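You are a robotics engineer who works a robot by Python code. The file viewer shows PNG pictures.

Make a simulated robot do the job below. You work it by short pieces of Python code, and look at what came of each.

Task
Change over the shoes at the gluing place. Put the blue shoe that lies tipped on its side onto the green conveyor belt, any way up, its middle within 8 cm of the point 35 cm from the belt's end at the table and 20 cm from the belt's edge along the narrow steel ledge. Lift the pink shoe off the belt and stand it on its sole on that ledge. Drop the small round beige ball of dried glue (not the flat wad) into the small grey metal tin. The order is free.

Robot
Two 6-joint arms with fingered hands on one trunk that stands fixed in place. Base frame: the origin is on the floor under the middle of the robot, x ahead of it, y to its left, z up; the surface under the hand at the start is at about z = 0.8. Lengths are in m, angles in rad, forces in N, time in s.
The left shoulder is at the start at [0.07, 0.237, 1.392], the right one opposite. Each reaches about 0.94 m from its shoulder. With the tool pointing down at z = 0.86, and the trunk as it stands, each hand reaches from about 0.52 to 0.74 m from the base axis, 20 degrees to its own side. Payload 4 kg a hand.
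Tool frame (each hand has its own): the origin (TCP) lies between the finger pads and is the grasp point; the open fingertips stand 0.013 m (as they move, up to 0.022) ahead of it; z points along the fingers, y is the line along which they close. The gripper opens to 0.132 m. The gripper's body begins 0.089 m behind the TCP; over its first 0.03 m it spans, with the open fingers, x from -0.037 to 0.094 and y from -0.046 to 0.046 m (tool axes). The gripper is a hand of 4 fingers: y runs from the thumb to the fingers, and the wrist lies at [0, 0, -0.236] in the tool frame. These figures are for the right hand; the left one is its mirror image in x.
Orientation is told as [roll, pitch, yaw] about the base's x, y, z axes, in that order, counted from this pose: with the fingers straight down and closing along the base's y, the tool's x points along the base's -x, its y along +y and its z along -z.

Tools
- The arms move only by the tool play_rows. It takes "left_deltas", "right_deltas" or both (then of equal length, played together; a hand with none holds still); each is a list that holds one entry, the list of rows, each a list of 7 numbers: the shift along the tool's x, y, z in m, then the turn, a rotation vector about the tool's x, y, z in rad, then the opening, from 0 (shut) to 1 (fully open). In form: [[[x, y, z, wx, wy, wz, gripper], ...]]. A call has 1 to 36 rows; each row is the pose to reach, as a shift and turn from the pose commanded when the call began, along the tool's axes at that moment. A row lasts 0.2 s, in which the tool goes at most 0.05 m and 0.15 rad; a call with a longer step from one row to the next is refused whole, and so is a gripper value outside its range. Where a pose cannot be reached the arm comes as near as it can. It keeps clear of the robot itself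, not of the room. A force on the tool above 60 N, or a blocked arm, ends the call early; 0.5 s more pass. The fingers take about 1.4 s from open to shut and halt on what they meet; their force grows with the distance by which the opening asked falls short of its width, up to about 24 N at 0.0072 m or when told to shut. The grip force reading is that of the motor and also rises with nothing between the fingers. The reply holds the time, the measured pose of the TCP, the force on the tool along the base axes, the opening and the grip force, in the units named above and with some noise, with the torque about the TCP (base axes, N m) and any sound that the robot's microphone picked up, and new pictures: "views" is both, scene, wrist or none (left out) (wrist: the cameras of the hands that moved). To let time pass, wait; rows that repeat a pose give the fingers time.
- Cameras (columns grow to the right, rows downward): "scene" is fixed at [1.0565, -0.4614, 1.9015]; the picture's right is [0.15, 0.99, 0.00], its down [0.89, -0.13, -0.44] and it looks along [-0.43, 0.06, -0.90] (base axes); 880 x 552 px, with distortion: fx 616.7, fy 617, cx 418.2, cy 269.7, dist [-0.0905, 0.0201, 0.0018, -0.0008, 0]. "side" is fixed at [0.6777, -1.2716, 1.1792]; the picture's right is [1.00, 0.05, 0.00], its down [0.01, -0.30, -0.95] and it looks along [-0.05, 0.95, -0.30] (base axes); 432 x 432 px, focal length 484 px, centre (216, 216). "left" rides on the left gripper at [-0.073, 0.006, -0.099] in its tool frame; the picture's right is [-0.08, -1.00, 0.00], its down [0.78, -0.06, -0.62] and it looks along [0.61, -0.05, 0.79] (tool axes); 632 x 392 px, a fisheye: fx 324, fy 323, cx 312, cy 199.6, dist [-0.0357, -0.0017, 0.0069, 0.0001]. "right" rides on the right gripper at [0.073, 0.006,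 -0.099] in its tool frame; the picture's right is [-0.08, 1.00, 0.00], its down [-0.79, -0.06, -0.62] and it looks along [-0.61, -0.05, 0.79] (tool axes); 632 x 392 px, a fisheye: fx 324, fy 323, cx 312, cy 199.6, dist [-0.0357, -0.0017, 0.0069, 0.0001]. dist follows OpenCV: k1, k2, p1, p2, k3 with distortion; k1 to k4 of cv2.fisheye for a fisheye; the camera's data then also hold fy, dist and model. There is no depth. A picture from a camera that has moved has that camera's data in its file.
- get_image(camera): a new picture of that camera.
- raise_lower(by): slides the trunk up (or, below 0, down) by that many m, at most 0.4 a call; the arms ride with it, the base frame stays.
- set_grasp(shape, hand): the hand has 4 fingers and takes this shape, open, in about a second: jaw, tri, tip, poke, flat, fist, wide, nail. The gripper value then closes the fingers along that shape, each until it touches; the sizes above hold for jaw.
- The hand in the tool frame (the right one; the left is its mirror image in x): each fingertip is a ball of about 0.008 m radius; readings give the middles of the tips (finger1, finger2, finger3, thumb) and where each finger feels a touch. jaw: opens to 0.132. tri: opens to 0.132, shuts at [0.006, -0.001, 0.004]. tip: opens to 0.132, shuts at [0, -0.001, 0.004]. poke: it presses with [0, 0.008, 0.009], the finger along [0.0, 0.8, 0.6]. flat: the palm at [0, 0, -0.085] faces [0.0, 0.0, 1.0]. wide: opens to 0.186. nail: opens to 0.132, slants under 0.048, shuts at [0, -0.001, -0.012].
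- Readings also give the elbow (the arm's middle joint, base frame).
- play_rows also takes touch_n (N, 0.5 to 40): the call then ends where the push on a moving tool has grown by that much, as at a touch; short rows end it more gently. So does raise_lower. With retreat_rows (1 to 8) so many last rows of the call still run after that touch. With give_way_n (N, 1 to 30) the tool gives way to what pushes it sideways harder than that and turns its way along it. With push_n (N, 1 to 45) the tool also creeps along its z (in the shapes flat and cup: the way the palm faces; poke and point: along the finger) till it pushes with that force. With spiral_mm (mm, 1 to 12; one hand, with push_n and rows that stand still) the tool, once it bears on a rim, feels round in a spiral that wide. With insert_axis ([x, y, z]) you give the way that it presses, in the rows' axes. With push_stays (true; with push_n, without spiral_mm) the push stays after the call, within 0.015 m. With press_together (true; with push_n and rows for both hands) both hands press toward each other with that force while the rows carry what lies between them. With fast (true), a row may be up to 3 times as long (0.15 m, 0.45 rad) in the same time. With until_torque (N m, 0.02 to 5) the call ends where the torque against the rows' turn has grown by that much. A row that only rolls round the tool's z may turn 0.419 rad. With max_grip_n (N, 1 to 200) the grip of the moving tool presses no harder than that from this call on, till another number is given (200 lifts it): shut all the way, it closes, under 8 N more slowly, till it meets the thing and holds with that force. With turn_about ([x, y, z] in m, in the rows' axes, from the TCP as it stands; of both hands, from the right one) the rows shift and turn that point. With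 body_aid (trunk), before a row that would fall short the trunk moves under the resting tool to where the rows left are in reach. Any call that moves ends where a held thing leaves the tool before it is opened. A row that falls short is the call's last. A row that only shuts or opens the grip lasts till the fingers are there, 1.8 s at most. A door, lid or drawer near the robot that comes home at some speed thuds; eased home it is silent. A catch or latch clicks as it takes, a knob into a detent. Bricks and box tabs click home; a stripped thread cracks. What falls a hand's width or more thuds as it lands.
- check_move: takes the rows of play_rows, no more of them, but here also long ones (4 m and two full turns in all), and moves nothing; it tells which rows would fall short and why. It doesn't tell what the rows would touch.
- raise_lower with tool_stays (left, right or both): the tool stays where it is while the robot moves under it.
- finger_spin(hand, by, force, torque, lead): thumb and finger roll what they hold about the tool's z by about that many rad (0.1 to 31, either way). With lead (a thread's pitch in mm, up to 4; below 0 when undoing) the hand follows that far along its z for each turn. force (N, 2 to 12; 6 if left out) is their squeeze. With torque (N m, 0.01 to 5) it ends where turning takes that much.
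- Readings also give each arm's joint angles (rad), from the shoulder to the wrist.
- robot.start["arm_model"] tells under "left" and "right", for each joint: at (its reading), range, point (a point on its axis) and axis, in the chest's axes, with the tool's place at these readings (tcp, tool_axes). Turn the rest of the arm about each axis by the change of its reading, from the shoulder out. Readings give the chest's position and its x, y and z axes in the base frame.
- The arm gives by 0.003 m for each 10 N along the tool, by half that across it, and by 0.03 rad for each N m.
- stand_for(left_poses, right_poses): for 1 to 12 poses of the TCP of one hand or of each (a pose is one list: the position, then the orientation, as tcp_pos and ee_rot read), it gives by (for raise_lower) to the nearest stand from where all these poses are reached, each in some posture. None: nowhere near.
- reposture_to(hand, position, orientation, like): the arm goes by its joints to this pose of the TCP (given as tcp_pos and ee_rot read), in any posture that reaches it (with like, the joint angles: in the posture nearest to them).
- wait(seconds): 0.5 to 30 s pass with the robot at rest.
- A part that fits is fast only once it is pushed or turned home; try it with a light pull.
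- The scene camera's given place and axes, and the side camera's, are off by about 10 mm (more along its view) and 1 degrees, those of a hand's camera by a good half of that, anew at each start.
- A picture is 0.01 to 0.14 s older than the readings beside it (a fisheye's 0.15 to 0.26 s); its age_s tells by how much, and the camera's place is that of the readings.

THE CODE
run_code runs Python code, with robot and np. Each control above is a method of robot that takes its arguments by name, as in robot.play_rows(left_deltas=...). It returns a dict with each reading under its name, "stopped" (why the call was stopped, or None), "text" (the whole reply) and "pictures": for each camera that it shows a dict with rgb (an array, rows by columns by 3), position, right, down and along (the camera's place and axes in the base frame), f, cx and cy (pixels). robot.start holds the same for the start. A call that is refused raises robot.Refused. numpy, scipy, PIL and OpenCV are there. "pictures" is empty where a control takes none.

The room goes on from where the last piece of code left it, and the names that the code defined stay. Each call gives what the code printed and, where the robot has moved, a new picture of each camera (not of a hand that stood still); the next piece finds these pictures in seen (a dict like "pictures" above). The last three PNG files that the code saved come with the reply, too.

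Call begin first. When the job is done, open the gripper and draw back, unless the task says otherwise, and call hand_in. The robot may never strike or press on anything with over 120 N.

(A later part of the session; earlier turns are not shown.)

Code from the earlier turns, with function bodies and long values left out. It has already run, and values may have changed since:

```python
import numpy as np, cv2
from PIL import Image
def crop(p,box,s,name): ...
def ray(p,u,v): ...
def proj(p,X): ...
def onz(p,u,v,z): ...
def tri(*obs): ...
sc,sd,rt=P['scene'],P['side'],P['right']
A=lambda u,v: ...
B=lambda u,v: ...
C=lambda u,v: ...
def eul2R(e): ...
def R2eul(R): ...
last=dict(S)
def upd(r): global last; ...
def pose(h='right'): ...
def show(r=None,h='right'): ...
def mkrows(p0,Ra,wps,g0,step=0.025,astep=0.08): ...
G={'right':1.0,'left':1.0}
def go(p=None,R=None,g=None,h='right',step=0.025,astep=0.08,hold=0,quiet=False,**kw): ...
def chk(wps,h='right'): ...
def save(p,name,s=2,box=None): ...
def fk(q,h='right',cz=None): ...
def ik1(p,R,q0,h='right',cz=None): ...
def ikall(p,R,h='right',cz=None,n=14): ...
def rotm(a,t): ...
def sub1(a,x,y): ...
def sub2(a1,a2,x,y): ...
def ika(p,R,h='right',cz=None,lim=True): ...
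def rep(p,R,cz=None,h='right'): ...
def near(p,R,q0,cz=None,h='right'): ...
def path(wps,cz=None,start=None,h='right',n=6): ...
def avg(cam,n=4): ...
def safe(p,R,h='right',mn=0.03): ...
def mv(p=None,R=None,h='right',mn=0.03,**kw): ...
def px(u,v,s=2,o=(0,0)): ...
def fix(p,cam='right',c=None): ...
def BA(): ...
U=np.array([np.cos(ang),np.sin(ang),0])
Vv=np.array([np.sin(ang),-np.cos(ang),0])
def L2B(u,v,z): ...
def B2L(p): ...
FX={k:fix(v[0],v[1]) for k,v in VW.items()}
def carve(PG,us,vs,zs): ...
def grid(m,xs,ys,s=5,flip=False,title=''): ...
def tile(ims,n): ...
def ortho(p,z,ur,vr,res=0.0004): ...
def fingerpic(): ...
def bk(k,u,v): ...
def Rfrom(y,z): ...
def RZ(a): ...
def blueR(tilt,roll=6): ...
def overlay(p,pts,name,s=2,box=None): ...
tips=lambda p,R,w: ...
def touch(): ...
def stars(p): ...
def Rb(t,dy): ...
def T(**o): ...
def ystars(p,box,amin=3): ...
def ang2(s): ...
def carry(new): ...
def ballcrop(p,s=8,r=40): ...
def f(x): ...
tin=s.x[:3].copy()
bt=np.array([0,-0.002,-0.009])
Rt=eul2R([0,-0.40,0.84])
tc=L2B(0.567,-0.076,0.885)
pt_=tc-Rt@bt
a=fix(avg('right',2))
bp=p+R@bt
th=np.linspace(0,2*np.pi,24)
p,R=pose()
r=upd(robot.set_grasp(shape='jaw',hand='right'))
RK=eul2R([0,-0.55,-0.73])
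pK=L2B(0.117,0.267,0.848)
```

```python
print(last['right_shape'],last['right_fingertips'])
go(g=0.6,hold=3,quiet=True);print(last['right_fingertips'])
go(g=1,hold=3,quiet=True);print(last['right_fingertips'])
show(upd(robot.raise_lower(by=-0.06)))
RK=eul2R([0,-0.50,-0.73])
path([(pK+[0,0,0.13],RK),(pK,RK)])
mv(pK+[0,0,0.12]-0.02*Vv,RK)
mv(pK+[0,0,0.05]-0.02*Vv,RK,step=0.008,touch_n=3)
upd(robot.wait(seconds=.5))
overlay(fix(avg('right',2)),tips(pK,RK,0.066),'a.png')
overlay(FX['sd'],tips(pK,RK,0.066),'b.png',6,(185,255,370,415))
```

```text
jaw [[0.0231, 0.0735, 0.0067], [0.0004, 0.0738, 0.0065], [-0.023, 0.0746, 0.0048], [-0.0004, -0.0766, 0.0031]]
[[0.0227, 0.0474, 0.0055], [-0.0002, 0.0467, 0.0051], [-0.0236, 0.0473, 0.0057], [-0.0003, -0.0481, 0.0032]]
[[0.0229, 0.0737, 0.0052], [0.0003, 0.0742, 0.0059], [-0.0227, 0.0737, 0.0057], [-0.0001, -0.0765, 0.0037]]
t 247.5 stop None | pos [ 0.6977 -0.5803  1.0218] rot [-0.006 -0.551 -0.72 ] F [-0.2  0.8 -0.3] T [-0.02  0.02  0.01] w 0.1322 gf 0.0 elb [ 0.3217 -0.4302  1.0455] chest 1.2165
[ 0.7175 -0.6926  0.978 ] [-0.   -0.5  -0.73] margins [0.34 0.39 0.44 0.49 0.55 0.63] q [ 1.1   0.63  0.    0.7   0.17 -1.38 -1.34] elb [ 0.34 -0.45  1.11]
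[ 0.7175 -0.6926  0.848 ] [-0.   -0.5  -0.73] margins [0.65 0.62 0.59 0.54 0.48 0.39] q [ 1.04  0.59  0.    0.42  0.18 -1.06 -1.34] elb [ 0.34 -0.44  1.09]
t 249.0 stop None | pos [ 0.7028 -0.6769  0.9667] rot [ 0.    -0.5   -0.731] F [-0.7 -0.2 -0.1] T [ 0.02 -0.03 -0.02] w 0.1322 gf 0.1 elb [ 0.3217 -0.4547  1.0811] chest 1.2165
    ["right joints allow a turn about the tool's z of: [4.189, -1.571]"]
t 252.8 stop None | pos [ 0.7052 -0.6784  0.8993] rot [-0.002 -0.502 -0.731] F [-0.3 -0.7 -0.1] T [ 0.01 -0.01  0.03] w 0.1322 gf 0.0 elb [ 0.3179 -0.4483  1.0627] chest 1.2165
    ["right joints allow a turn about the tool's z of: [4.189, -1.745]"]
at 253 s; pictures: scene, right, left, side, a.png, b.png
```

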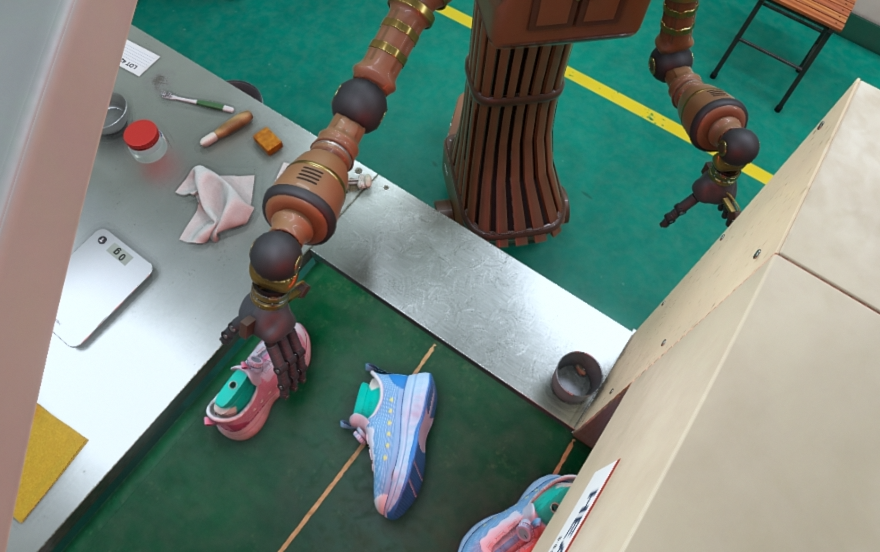

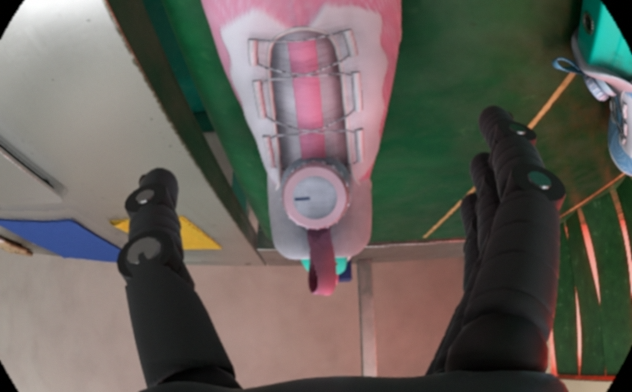

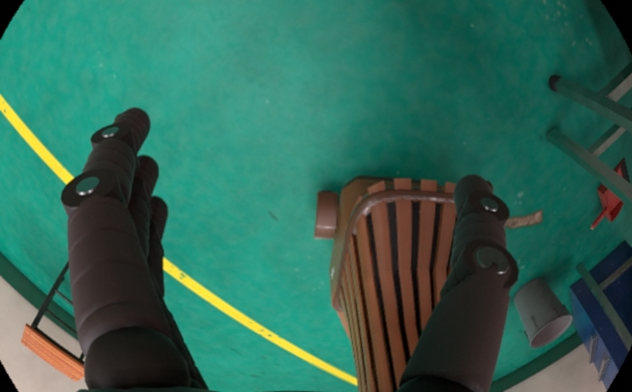

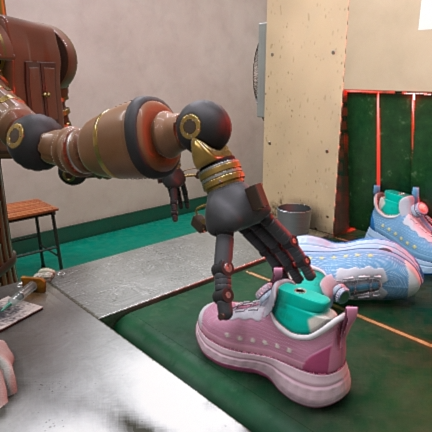

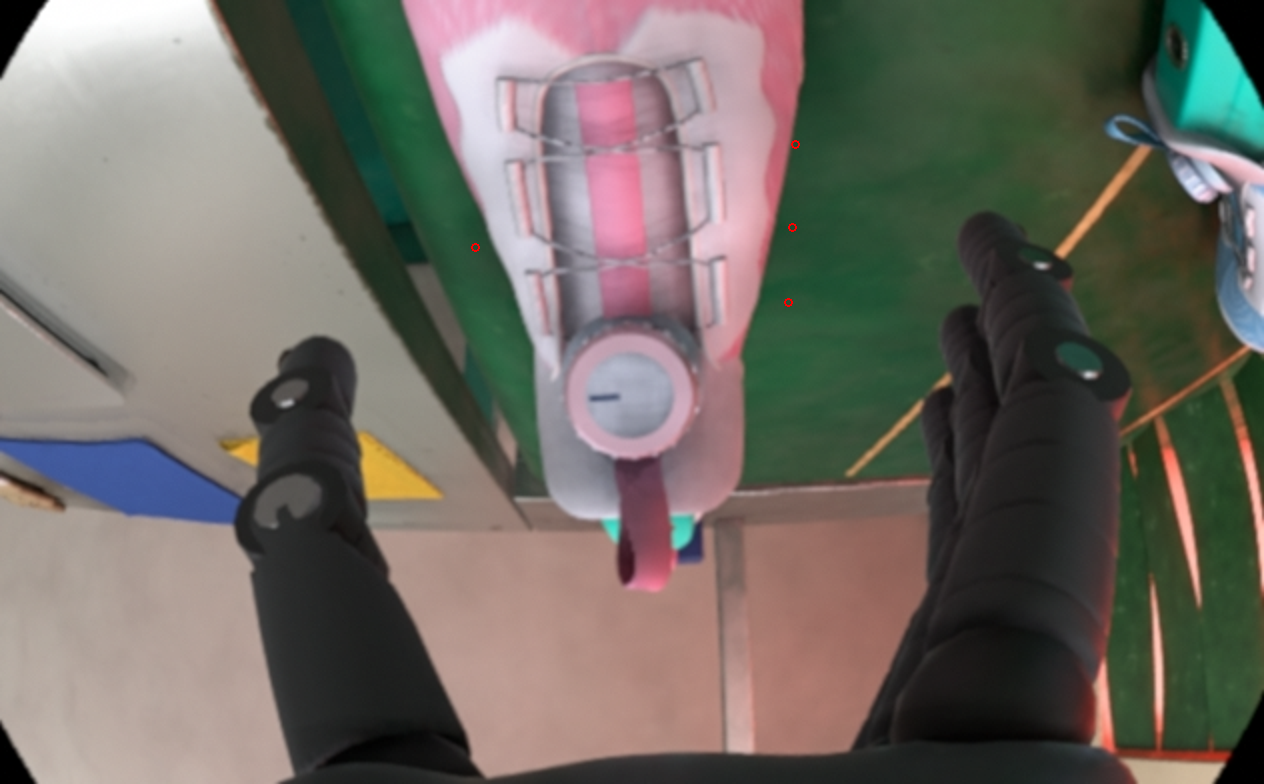

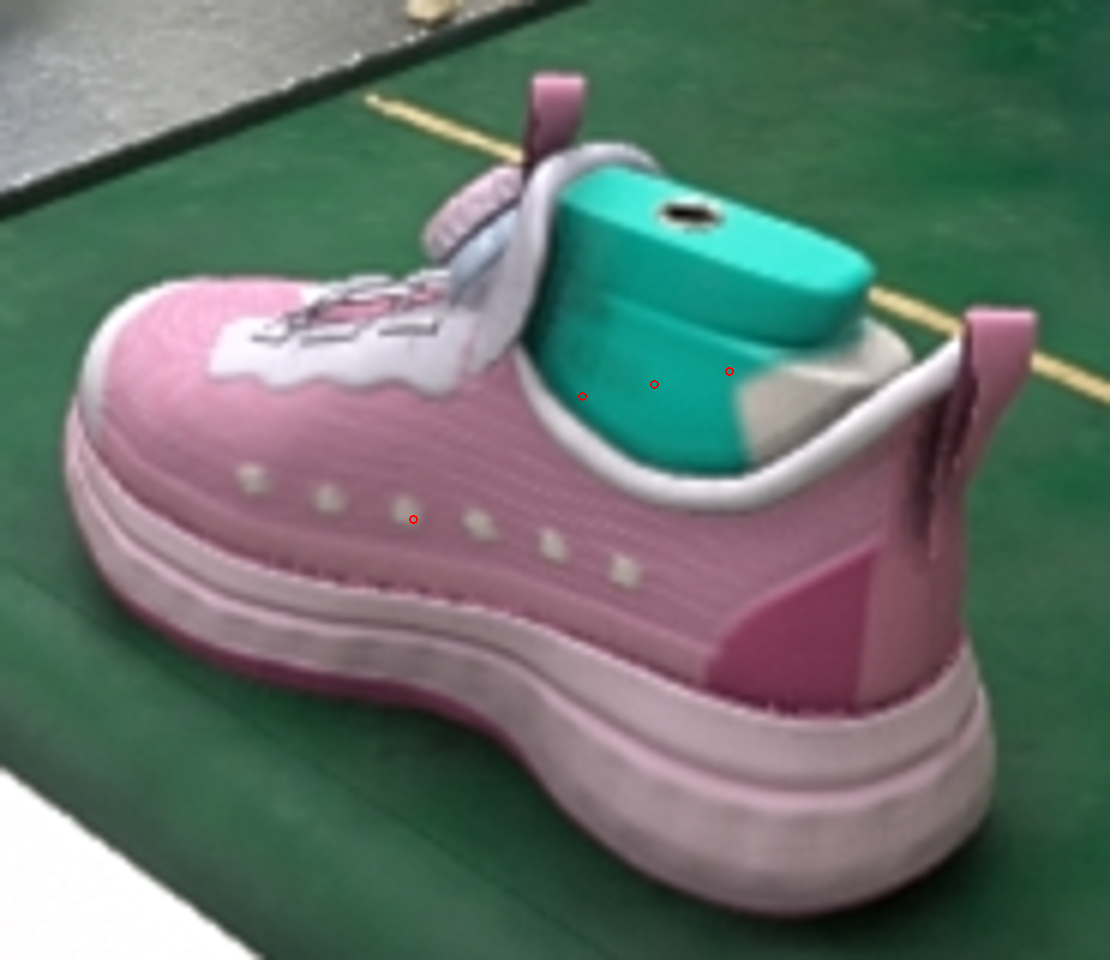

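```python
pK=L2B(0.117,0.268,0.848)
mv(pK,RK,step=0.004,touch_n=4);touch();print(B2L(pose()[0]))
rows=[[0,0,0,0,0,0,g] for g in (0.8,0.62,0.55,0.5,0.4,0,0,0)]
r=upd(robot.play_rows(right_deltas=[rows]));G['right']=0;show(r);touch();print(r['right_fingertips'])
```

```text
t 256.5 stop None | pos [ 0.7187 -0.6936  0.8465] rot [ 0.006 -0.496 -0.733] F [-0.3  0.4 -0.4] T [ 0.    0.01 -0.03] w 0.1322 gf 0.0 elb [ 0.348  -0.4364  1.1006] chest 1.2165
    ["right joints allow a turn about the tool's z of: [4.363, -1.571]"]
touch None | meanF [0.27, -0.42, 0.03]
[0.1172 0.2686 0.8465]
t 260.7 stop None | pos [ 0.7178 -0.6931  0.8476] rot [ 0.009 -0.497 -0.731] F [ 1.3 -0.5  0.4] T [ 0.09 -0.07  0.12] w 0.0623 gf 24.2 elb [ 0.3474 -0.4386  1.1006] chest 1.2165
    ["right joints allow a turn about the tool's z of: [4.363, -1.571]"]
touch  [[0.0237, 0.0388, 0.0057], [0.0014, 0.036, 0.0064], [-0.022, 0.0324, 0.0058], [0.0021, -0.0332, 0.0031]] | meanF [0.58, -0.12, 0.24]
[[0.0232, 0.0438, 0.0055], [0.0, 0.0415, 0.0049], [-0.0227, 0.038, 0.0051], [-0.0003, -0.0394, 0.0025]]
at 261 s; pictures: scene, right, side
```

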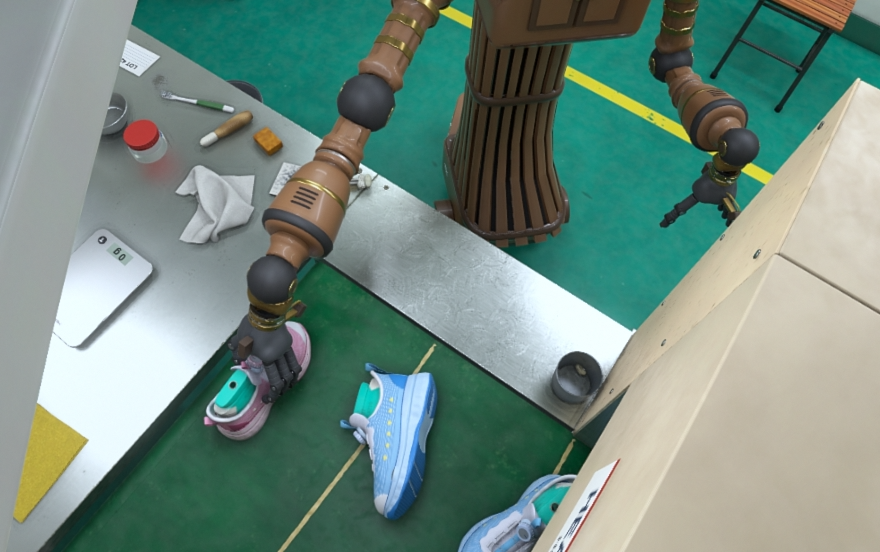

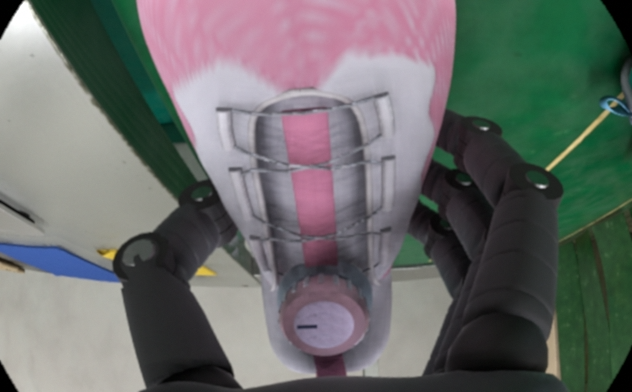

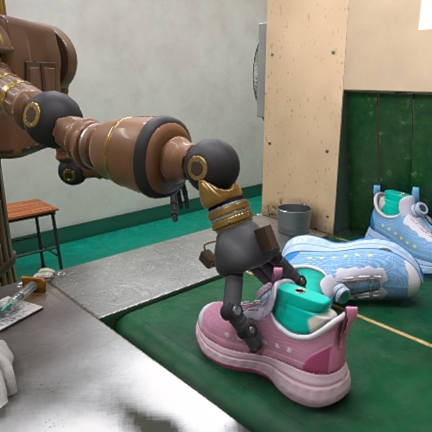

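```python
pK1,RK1=pose()
mv(pK1+[0,0,0.03],RK1,step=0.004,hold=4);touch()
show(upd(robot.wait(seconds=1)));touch()
RD=RZ(np.radians(86))@RK1
W=[(L2B(0.125,0.20,0.895),RK1),(L2B(0.15,0.05,0.895),RZ(0.35)@RK1),(L2B(0.27,-0.115,0.895),RD),(L2B(0.27,-0.115,0.855),RD)]
for cz in (1.2165,1.3,1.38): print(cz);path(W,cz=cz)
```

```text
t 263.8 stop None | pos [ 0.7185 -0.6931  0.8769] rot [ 0.004 -0.493 -0.733] F [-0.2  0.6 -7.2] T [0.02 0.04 0.  ] w 0.0623 gf 23.7 elb [ 0.3416 -0.4419  1.0942] chest 1.2163
    ["right joints allow a turn about the tool's z of: [4.189, -1.571]"]
touch  [[0.0244, 0.0391, 0.0064], [0.0002, 0.0348, 0.0056], [-0.0223, 0.0336, 0.0064], [0.0027, -0.0333, 0.0028]] | meanF [-0.13, -0.01, -7.13]
t 264.8 stop None | pos [ 0.7185 -0.6929  0.8766] rot [ 0.005 -0.492 -0.732] F [ 1.3 -0.2 -8.1] T [ 0.02  0.06 -0.01] w 0.0623 gf 24.1 elb [ 0.3416 -0.4419  1.0942] chest 1.2163
touch  [[0.024, 0.0385, 0.006], [0.0007, 0.0348, 0.0057], [-0.0222, 0.0327, 0.006], [0.0023, -0.0325, 0.0029]] | meanF [0.07, -0.12, -7.11]
1.2165
[ 0.6762 -0.6392  0.895 ] [ 0.01 -0.5  -0.73] margins [0.63 0.73 0.68 0.64 0.6  0.57] q [ 0.7   0.66  0.    1.12  0.32 -1.44 -1.15] elb [ 0.28 -0.46  1.02]
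[ 0.5888 -0.5148  0.895 ] [ 0.01 -0.5  -0.38] margins [0.53 0.51 0.49 0.48 0.48 0.49] q [ 0.25  0.84  0.    1.78  0.65 -1.52 -1.07] elb [ 0.16 -0.5   0.99]
[ 0.5585 -0.313   0.895 ] [ 0.01 -0.5   0.77] margins [0.52 0.53 0.52 0.48 0.41 0.32] q [ 0.27  0.62  0.    1.92  0.97 -1.69 -2.02] elb [ 0.18 -0.44  0.94]
[ 0.5585 -0.313   0.855 ] [ 0.01 -0.5   0.77] margins [0.33 0.34 0.36 0.37 0.38 0.39] q [ 0.21  0.58  0.    1.88  0.92 -1.62 -2.08] elb [ 0.17 -0.43  0.93]
1.3
[ 0.6762 -0.6392  0.895 ] [ 0.01 -0.5  -0.73] margins [-9.    0.5   0.65  0.77  0.8   0.76] q [ 0.64  0.61  0.    0.99  0.29 -1.25 -1.15] elb [ 0.27 -0.44  1.08]
[ 0.5888 -0.5148  0.895 ] [ 0.01 -0.5  -0.38] margins [0.72 0.69 0.67 0.65 0.65 0.65] q [ 0.17  0.73  0.    1.67  0.54 -1.36 -1.12] elb [ 0.15 -0.48  1.04]
[ 0.5585 -0.313   0.895 ] [ 0.01 -0.5   0.77] margins [0.67 0.67 0.66 0.61 0.55 0.47] q [ 0.17  0.54  0.    1.82  0.87 -1.54 -2.16] elb [ 0.15 -0.42  1.  ]
[ 0.5585 -0.313   0.855 ] [ 0.01 -0.5   0.77] margins [0.48 0.49 0.5  0.51 0.52 0.54] q [ 0.13  0.49  0.    1.75  0.83 -1.47 -2.23] elb [ 0.14 -0.41  0.99]
1.38
[ 0.6762 -0.6392  0.895 ] [ 0.01 -0.5  -0.73] margins [-9.   -9.   -9.    0.39  0.58  0.71] q [ 0.66  0.55  0.    0.74  0.25 -1.02 -1.18] elb [ 0.28 -0.42  1.16]
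[ 0.5888 -0.5148  0.895 ] [ 0.01 -0.5  -0.38] margins [0.9  0.88 0.85 0.83 0.82 0.81] q [ 0.14  0.62  0.    1.52  0.45 -1.2  -1.2 ] elb [ 0.14 -0.45  1.1 ]
[ 0.5585 -0.313   0.895 ] [ 0.01 -0.5   0.77] margins [0.82 0.82 0.8  0.75 0.69 0.61] q [ 0.11  0.45  0.    1.66  0.79 -1.4  -2.3 ] elb [ 0.14 -0.39  1.06]
[ 0.5585 -0.313   0.855 ] [ 0.01 -0.5   0.77] margins [0.62 0.63 0.65 0.66 0.64 0.63] q [ 0.11  0.41  0.    1.57  0.77 -1.32 -2.37] elb [ 0.14 -0.38  1.06]
at 265 s; pictures: scene, right, side
```

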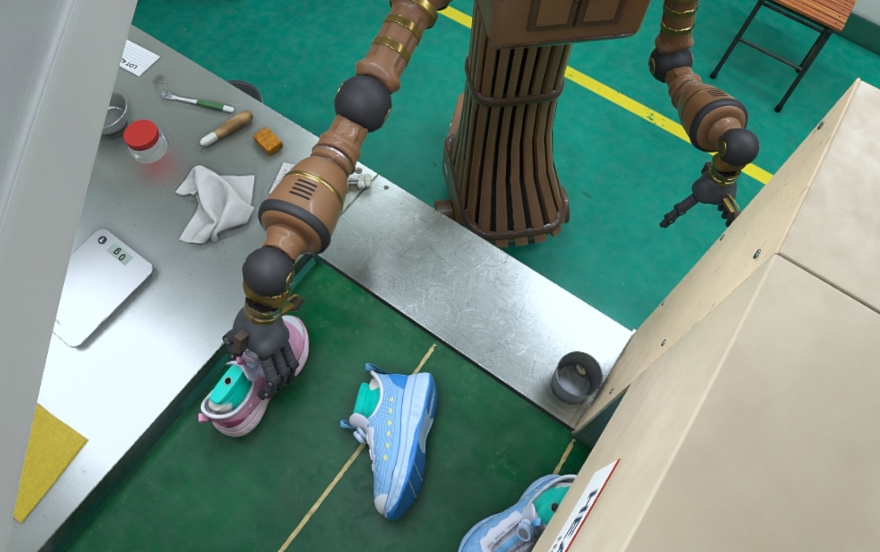

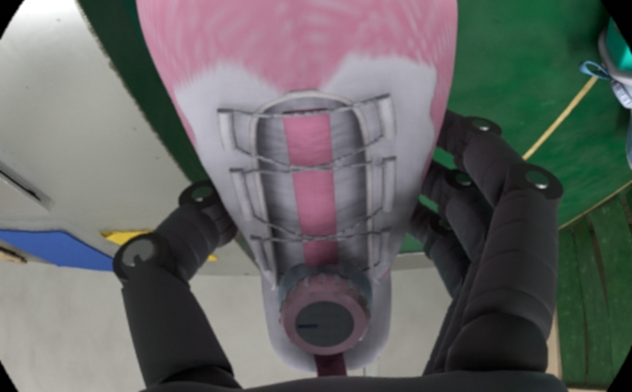

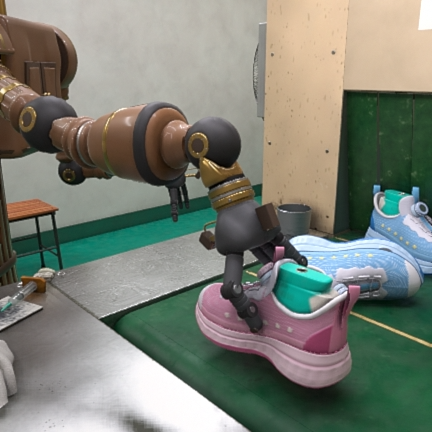

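```python
mv(L2B(0.12,0.17,0.90),RK1,step=0.012,quiet=True)
show(upd(robot.raise_lower(by=0.13,tool_stays='right')))
mv(L2B(0.135,-0.01,0.90),RK1,step=0.014,quiet=True)
mv(L2B(0.20,-0.085,0.90),RZ(0.75)@RK1,step=0.012,astep=0.05,quiet=True)
RD=RZ(np.radians(86.5))@RK1
mv(L2B(0.29,-0.112,0.885),RD,step=0.012,astep=0.05);touch()
```

```text
t 269.6 stop None | pos [ 0.6508 -0.6225  0.8995] rot [ 0.011 -0.499 -0.738] F [-1.4 -0.5 -7.6] T [0.   0.01 0.01] w 0.0624 gf 23.8 elb [ 0.2367 -0.4423  1.1058] chest 1.3469
t 279.8 stop None | pos [ 0.5742 -0.3013  0.8836] rot [ 0.011 -0.489  0.775] F [-0.5 -0.1 -6.5] T [-0.02 -0.02  0.01] w 0.0619 gf 24.4 elb [ 0.1594 -0.3838  1.0288] chest 1.3469
    ["right joints allow a turn about the tool's z of: [5.236, -0.698]"]
touch  [[0.0238, 0.0386, 0.0067], [0.0015, 0.0345, 0.0056], [-0.0218, 0.0322, 0.0062], [0.002, -0.0333, 0.0038]] | meanF [0.07, -0.12, -7.11]
at 280 s; pictures: scene, right, left, side
```

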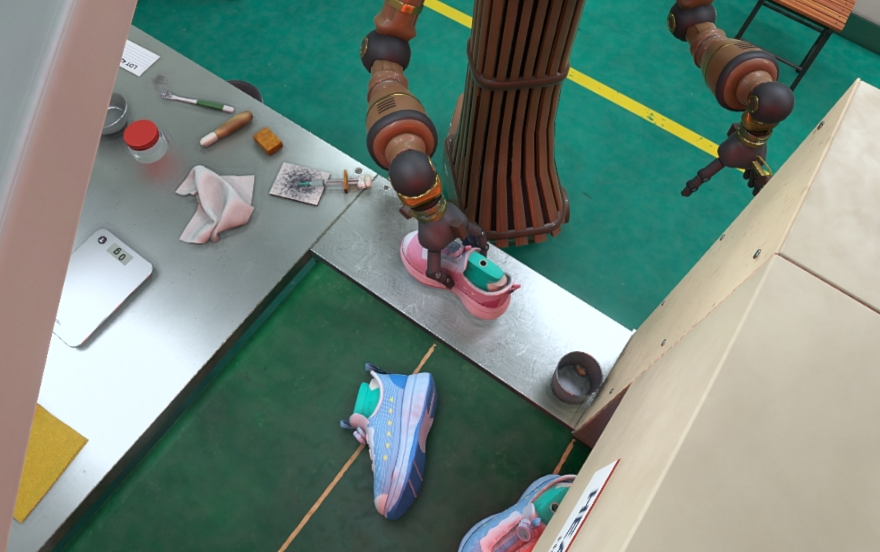

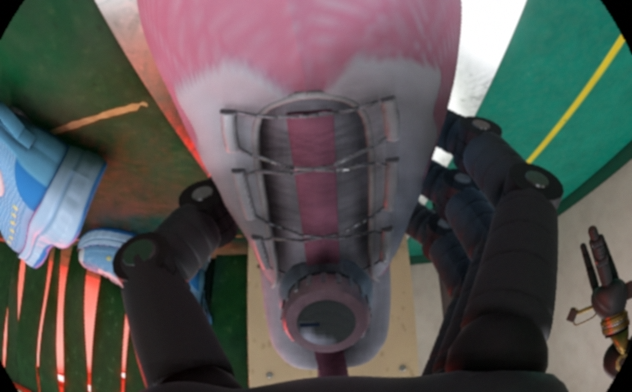

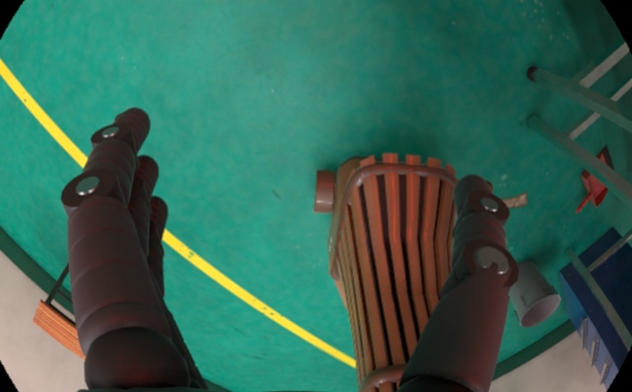

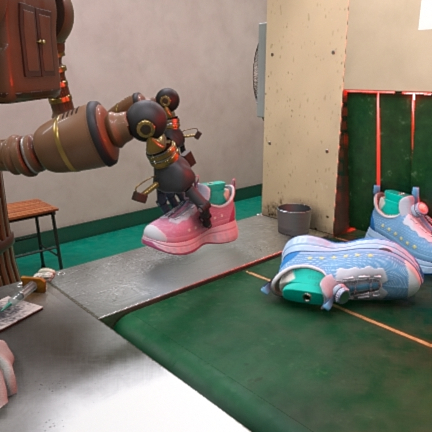

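```python
mv(L2B(0.29,-0.112,0.845),RD,step=0.002,touch_n=6);print(B2L(pose()[0]))
show(upd(robot.wait(seconds=0.8)));touch()
```

```text
t 283.9 stop stopped in row 18 (right hand): the force on the tool changed by as much as was asked; the commanded pose now lies on the row's line, as far along as the tool got | pos [ 0.5755 -0.3022  0.8575] rot [ 0.016 -0.506  0.78 ] F [ 0.3 -1.2 -5.2] T [ 0.07 -0.03  0.  ] w 0.0615 gf 24.3 elb [ 0.1557 -0.376   1.0257] chest 1.3468
    ["right joints allow a turn about the tool's z of: [5.236, -0.524]", "stopped in row 18 (right hand): the force on the tool changed by as much as was asked; the commanded pose now lies on the row's line, as far along as the tool got"]
[ 0.2897 -0.1108  0.8575]
t 284.7 stop None | pos [ 0.5742 -0.3015  0.8563] rot [ 0.006 -0.504  0.785] F [ 0.7 -0.8 -4.4] T [ 0.1  -0.01 -0.01] w 0.0615 gf 24.0 elb [ 0.155  -0.3784  1.0259] chest 1.3469
touch  [[0.0229, 0.0388, 0.0067], [0.0014, 0.0347, 0.0053], [-0.0225, 0.0319, 0.0059], [0.0019, -0.0338, 0.0026]] | meanF [-0.22, -1.03, -5.12]
at 285 s; pictures: scene, right, side
```

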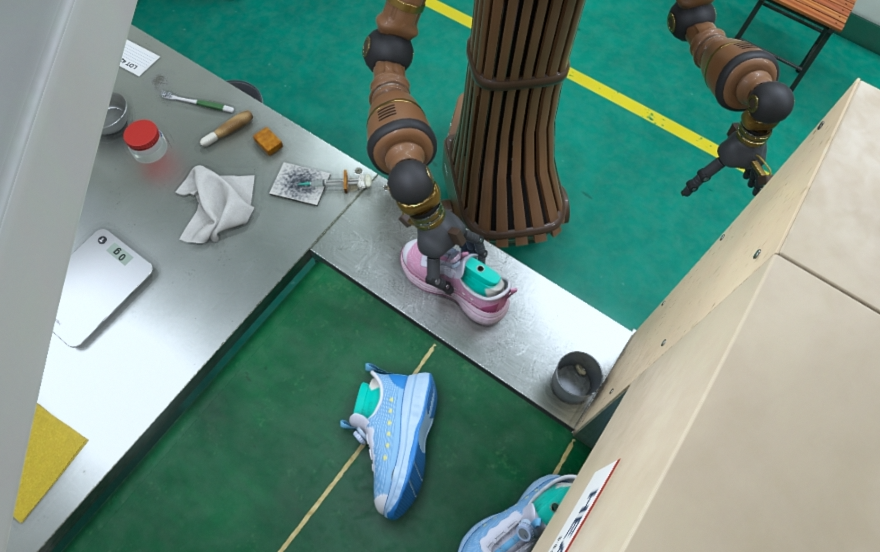

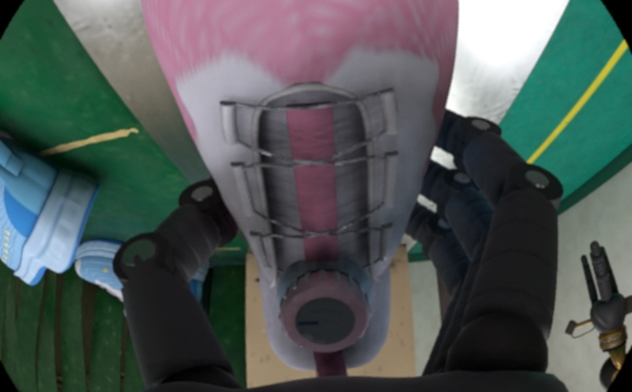

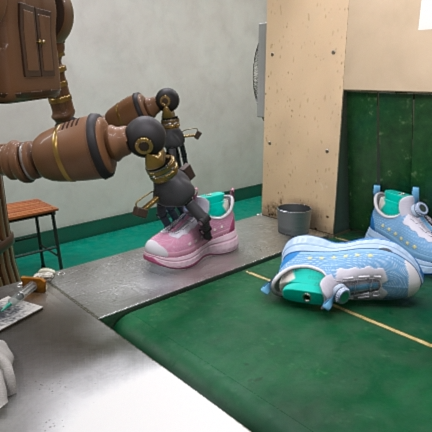

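```python
for i in range(4):
    d=pose()[1].T@np.array([0,0,-0.001])
    r=upd(robot.play_rows(right_deltas=[[[*map(float,d),0,0,0,0.0]]*4]));print(r['right_mean force'])
    if r['right_mean force'][2]>-1.5: break
show(upd(robot.play_rows(right_deltas=[[[0,0,0,0,0,0,g] for g in (0.44,0.48,0.52,0.6,0.75,0.9,1,1)]])));G['right']=1;touch()
p,R=pose()
mv(p+[0,0,0.06]-0.025*U,R,step=0.008);touch()
mv(p+[0,0,0.17]-0.05*U,R,step=0.02)
show(upd(robot.raise_lower(by=0.06)))
mv([0.45,-0.47,1.12],[0,-0.3,0.1])
show(upd(robot.wait(seconds=3)))
sF=fix(avg('scene',4),'scene');dF=fix(avg('side',4),'side');rF=fix(avg('right',3))
ortho(sF,0.825,(-0.1,0.7),(-0.3,0.5),0.0008).save('a.png')
dd=np.abs(cv2.GaussianBlur(sF['rgb'],(3,3),0).astype(int)-cv2.GaussianBlur(sc['rgb'],(3,3),0)).max(2);Image.fromarray(np.clip(dd*3,0,255).astype(np.uint8)).resize((1320,828)).save('b.png')
save(dF,'c.png',3,(0,150,432,380))
```

```text
[1.17, -0.91, -2.48]
[2.02, -1.11, 0.48]
t 291.5 stop None | pos [ 0.5753 -0.302   0.8564] rot [ 0.01  -0.498  0.784] F [-0.8 -0.2 -0.9] T [ 0.03  0.01 -0.02] w 0.1319 gf 0.0 elb [ 0.1545 -0.3735  1.022 ] chest 1.346
    ["right joints allow a turn about the tool's z of: [5.236, -0.524]"]
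touch None | meanF [-0.17, -0.1, -0.76]
t 293.8 stop None | pos [ 0.5584 -0.3182  0.9132] rot [ 0.01  -0.499  0.782] F [ 0.1 -1.4  0.3] T [-0.02 -0.01 -0.04] w 0.1319 gf 0.0 elb [ 0.1425 -0.4176  1.046 ] chest 1.3467
    ["right joints allow a turn about the tool's z of: [5.236, -0.698]"]
touch None | meanF [-0.17, -0.1, -0.76]
t 295.4 stop None | pos [ 0.5376 -0.3375  1.028 ] rot [ 0.008 -0.499  0.782] F [ 0.2  0.  -0.2] T [0.   0.03 0.  ] w 0.1319 gf 0.2 elb [ 0.1514 -0.4886  1.1016] chest 1.3467
    ["right joints allow a turn about the tool's z of: [4.887, -0.873]"]
t 296.7 stop None | pos [ 0.5377 -0.3379  1.0858] rot [ 0.01  -0.499  0.782] F [ 0.8 -0.4 -0.1] T [ 0.03 -0.02 -0.02] w 0.1319 gf 0.1 elb [ 0.1478 -0.4879  1.1619] chest 1.4058
Traceback (most recent call last):
  File "code60", line 11, in <module>
    mv([0.45,-0.47,1.12],[0,-0.3,0.1])
    ~~^^^^^^^^^^^^^^^^^^^^^^^^^^^^^^^^
  File "code11", line 11, in mv
    safe(p,R,h,mn);return go(p,R,h=h,**kw)
    ~~~~^^^^^^^^^^
  File "code11", line 6, in safe
    assert m>mn and np.abs(qq-q).max()<0.5,('bad path',t,m,qq)
           ^^^^^^^^^^^^^^^^^^^^^^^^^^^^^^^
AssertionError: ('bad path', np.float64(0.6666666666666666), np.float64(-1.7744423324266894), array([ 2.4309,  0.9509,  0.    , -1.7395, -0.928 , -0.4159, -1.8322]))
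at 297 s; pictures: scene, right, left, side
```

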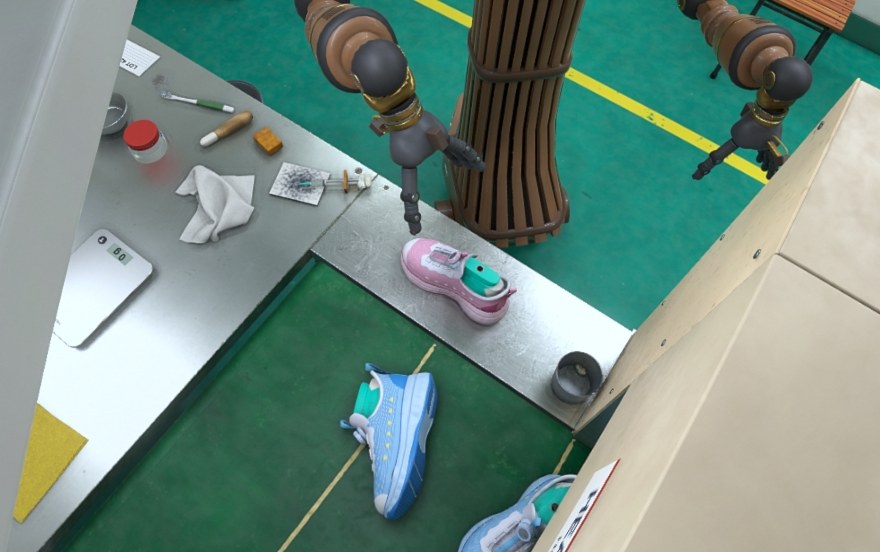

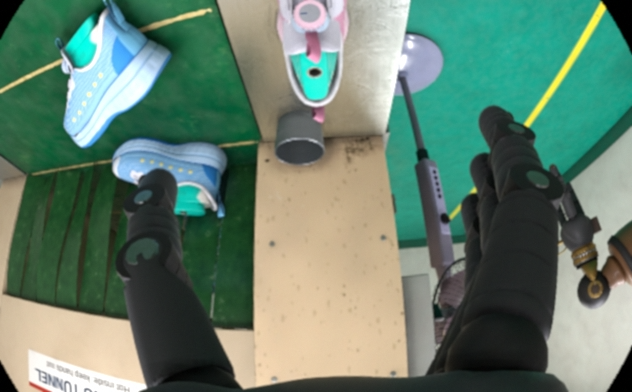

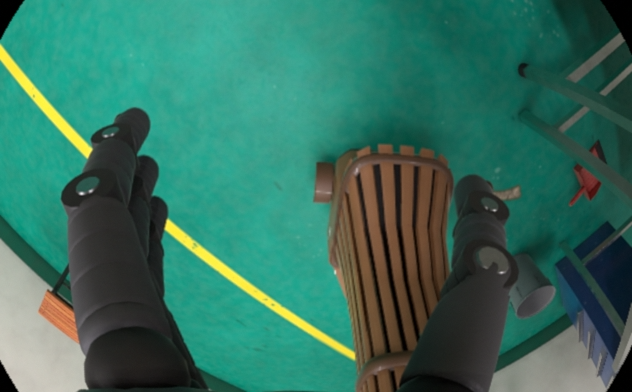

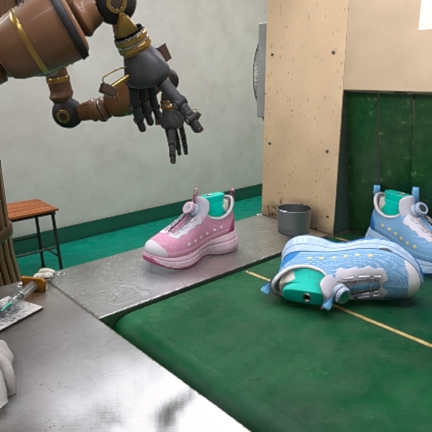

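```python
show(upd(robot.raise_lower(by=0.04)))
mv([0.52,-0.42,1.13],[0,-0.35,0.2])
show(upd(robot.wait(seconds=3)))
for i in range(8):
    sF=fix(avg('scene',3),'scene')
    c=sF['rgb'][250:350,10:30].mean((0,1))
    if c[0]-c[1]<4: break
    upd(robot.wait(seconds=2))
dF=fix(avg('side',4),'side');rF=fix(avg('right',3))
a=ystars(sF,(378,392,402,468));print(a)
new=np.array([onz(sF,*x,z) for x,z in zip(a,[0.8573,0.8593,0.8623,0.8665,0.8703,0.8728])])
cf=carry(new);print('box middle',cf(0.202,-0.16,0.84),'com',cf(0.184,-0.168,0.835),' target: u=0.015+0.35, v=0.203')
ortho(sF,0.825,(-0.1,0.7),(-0.3,0.5),0.0008).save('a.png')
dd=np.abs(cv2.GaussianBlur(sF['rgb'],(3,3),0).astype(int)-cv2.GaussianBlur(sc['rgb'],(3,3),0)).max(2);Image.fromarray(np.clip(dd*3,0,255).astype(np.uint8)).resize((1320,828)).save('b.png')
save(dF,'c.png',3,(0,150,432,380))
```

```text
t 297.8 stop None | pos [ 0.5372 -0.3364  1.1254] rot [ 0.01  -0.499  0.782] F [ 0.4 -0.6  0. ] T [ 0.    0.04 -0.01] w 0.1319 gf 0.0 elb [ 0.1465 -0.4922  1.2008] chest 1.4464
t 299.9 stop None | pos [ 0.5194 -0.422   1.1315] rot [ 0.002 -0.352  0.195] F [ 0.8 -0.3  0.3] T [-0.03  0.03  0.  ] w 0.1319 gf 0.0 elb [ 0.1267 -0.5287  1.2476] chest 1.445
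    ["right joints allow a turn about the tool's z of: [4.363, -1.571]"]
t 302.9 stop None | pos [ 0.5203 -0.4205  1.1313] rot [ 0.003 -0.351  0.199] F [0.  0.8 0. ] T [ 0.   -0.04  0.  ] w 0.1319 gf 0.0 elb [ 0.1288 -0.5326  1.245 ] chest 1.445
[[391.  399.2]
 [390.  410.2]
 [388.9 422.4]
 [388.1 433.4]
 [387.  444.8]
 [384.6 457.4]]
box middle [0.3719 0.2131 0.8354] com [0.3693 0.1936 0.8304]  target: u=0.015+0.35, v=0.203
at 311 s; pictures: scene, right, left, side, a.png, b.png, c.png
```

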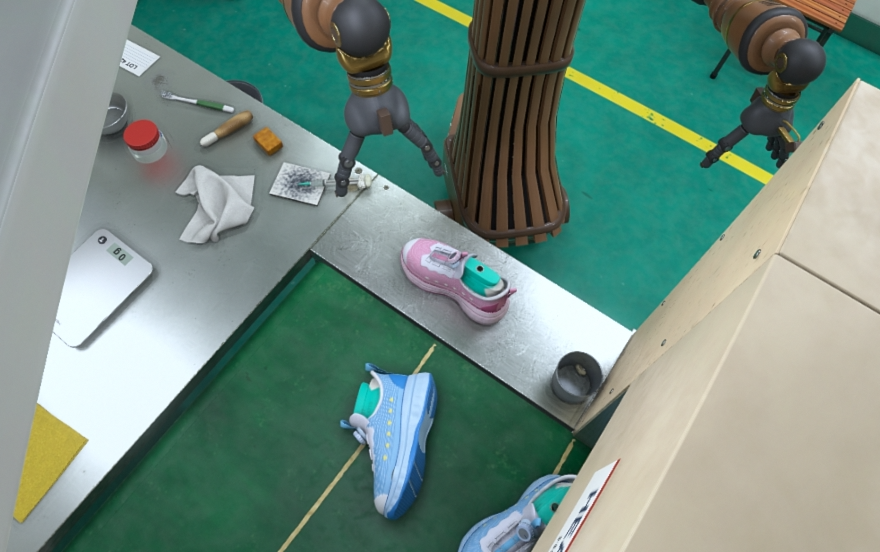

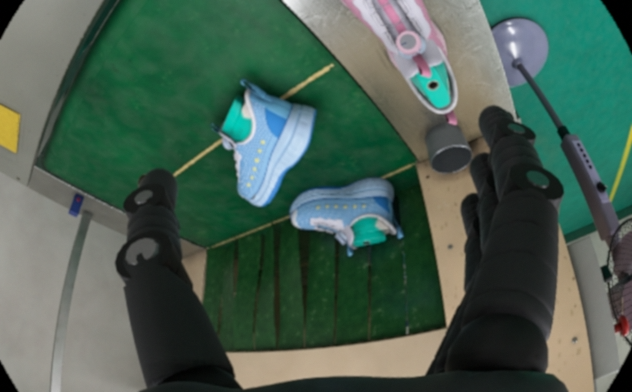

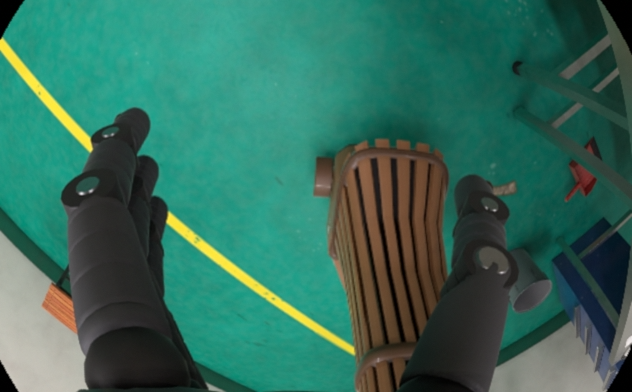

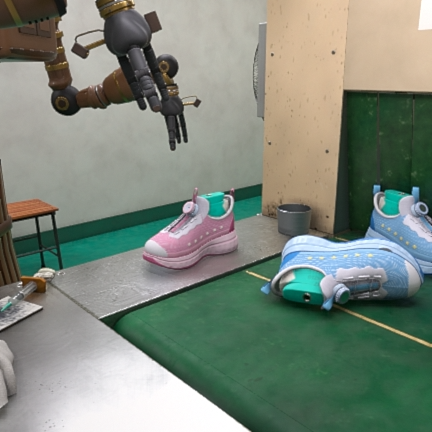

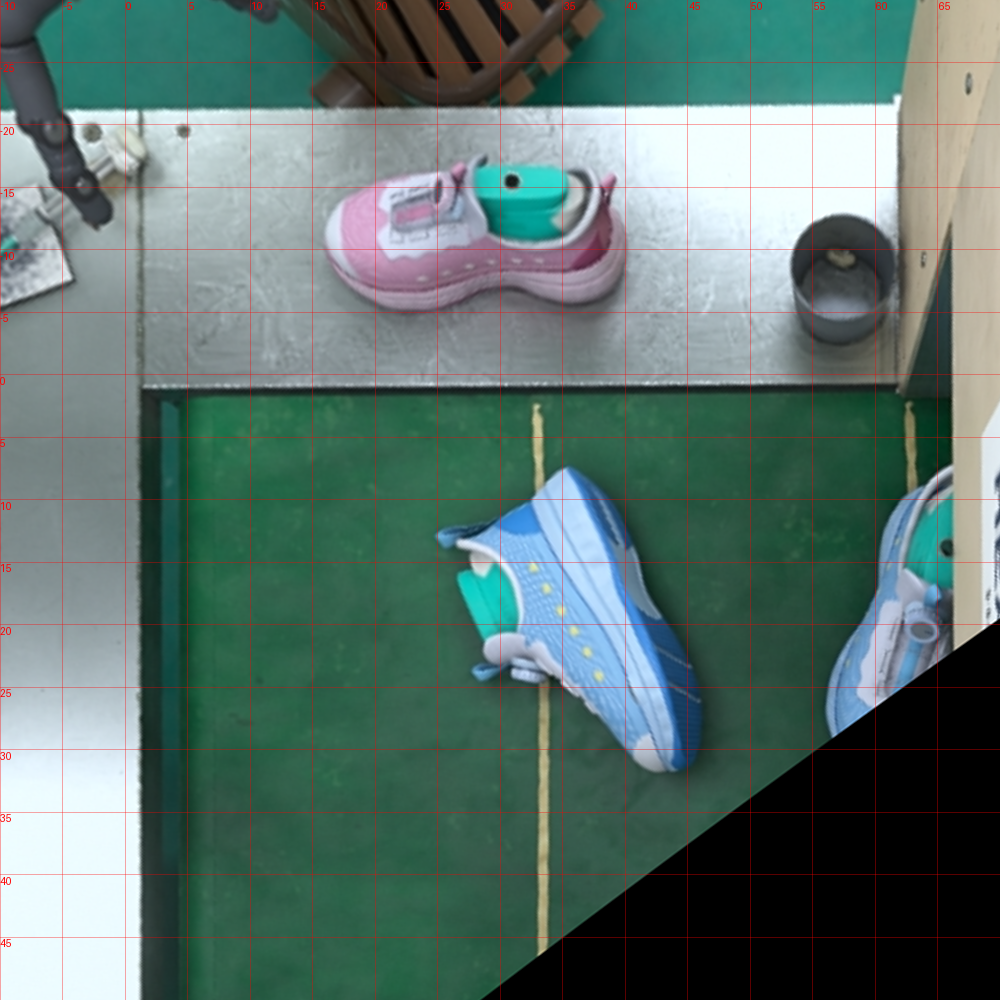

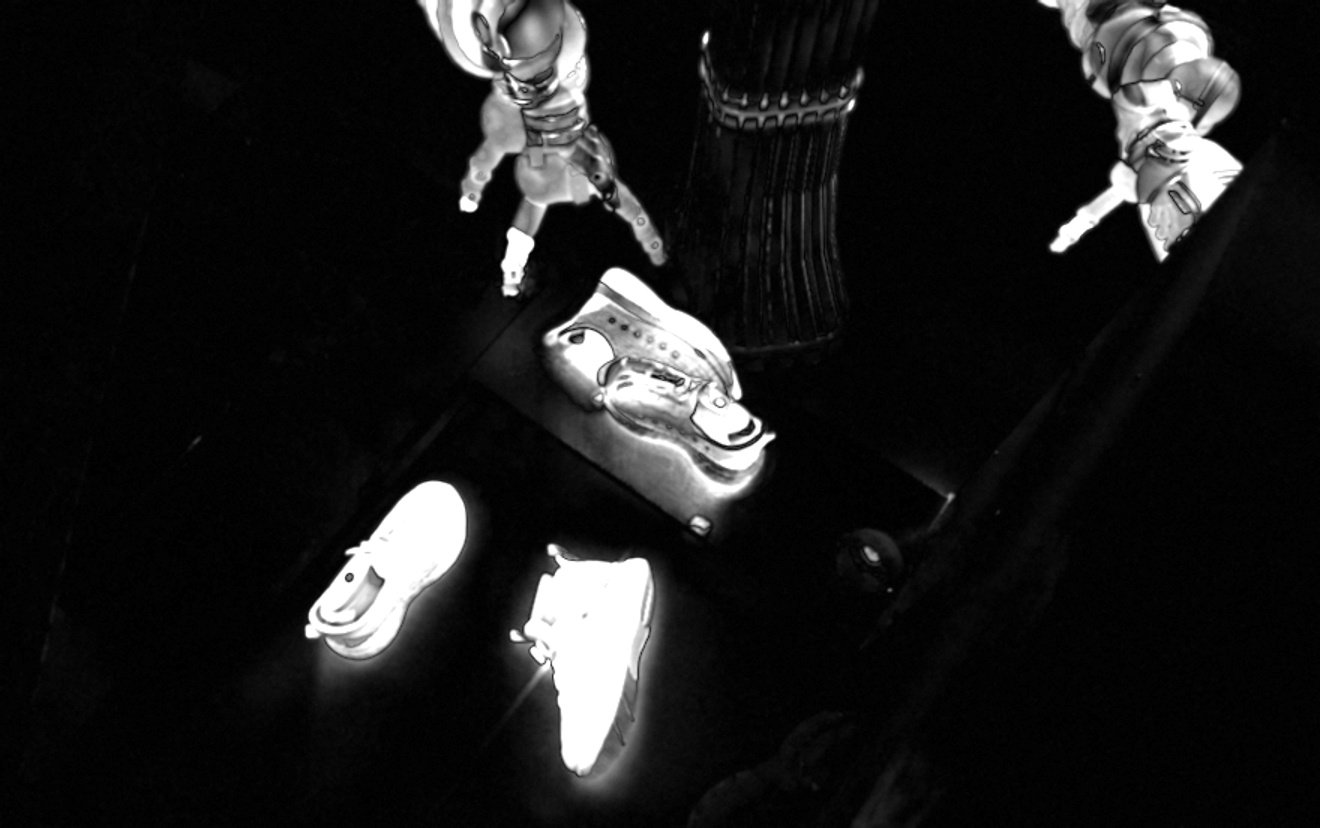

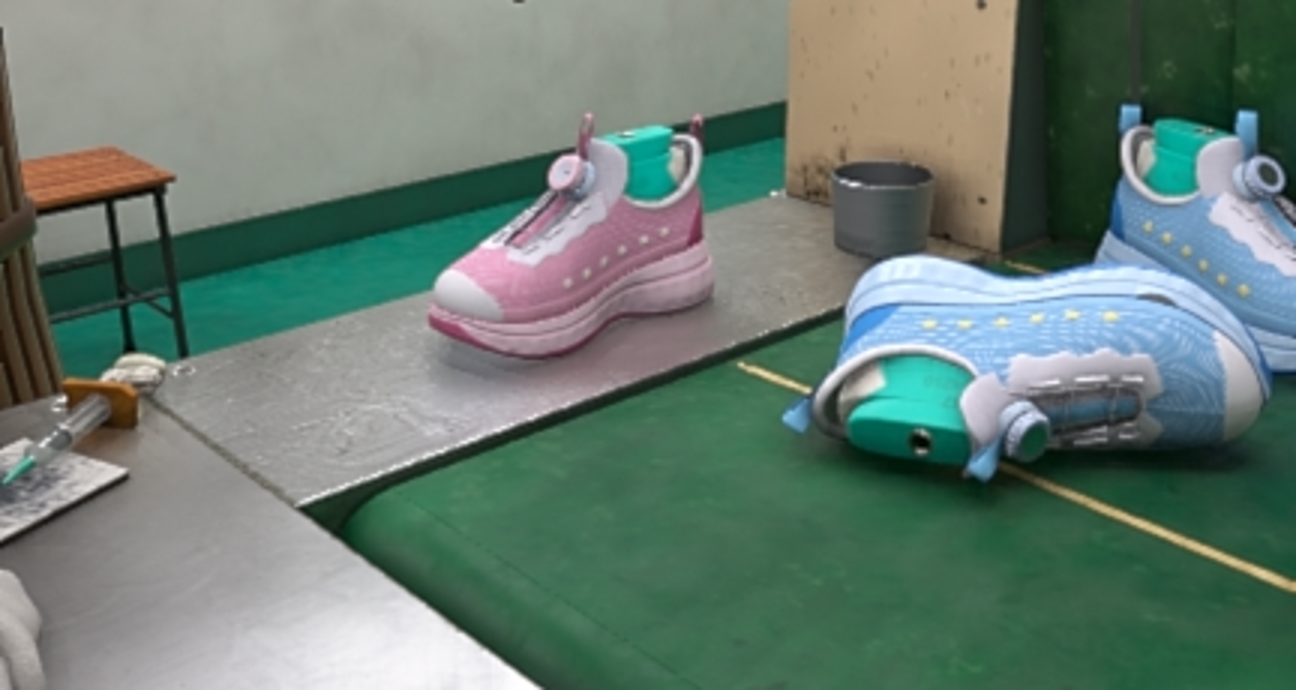

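Request:
hand_in()

```text
Handed in.
```

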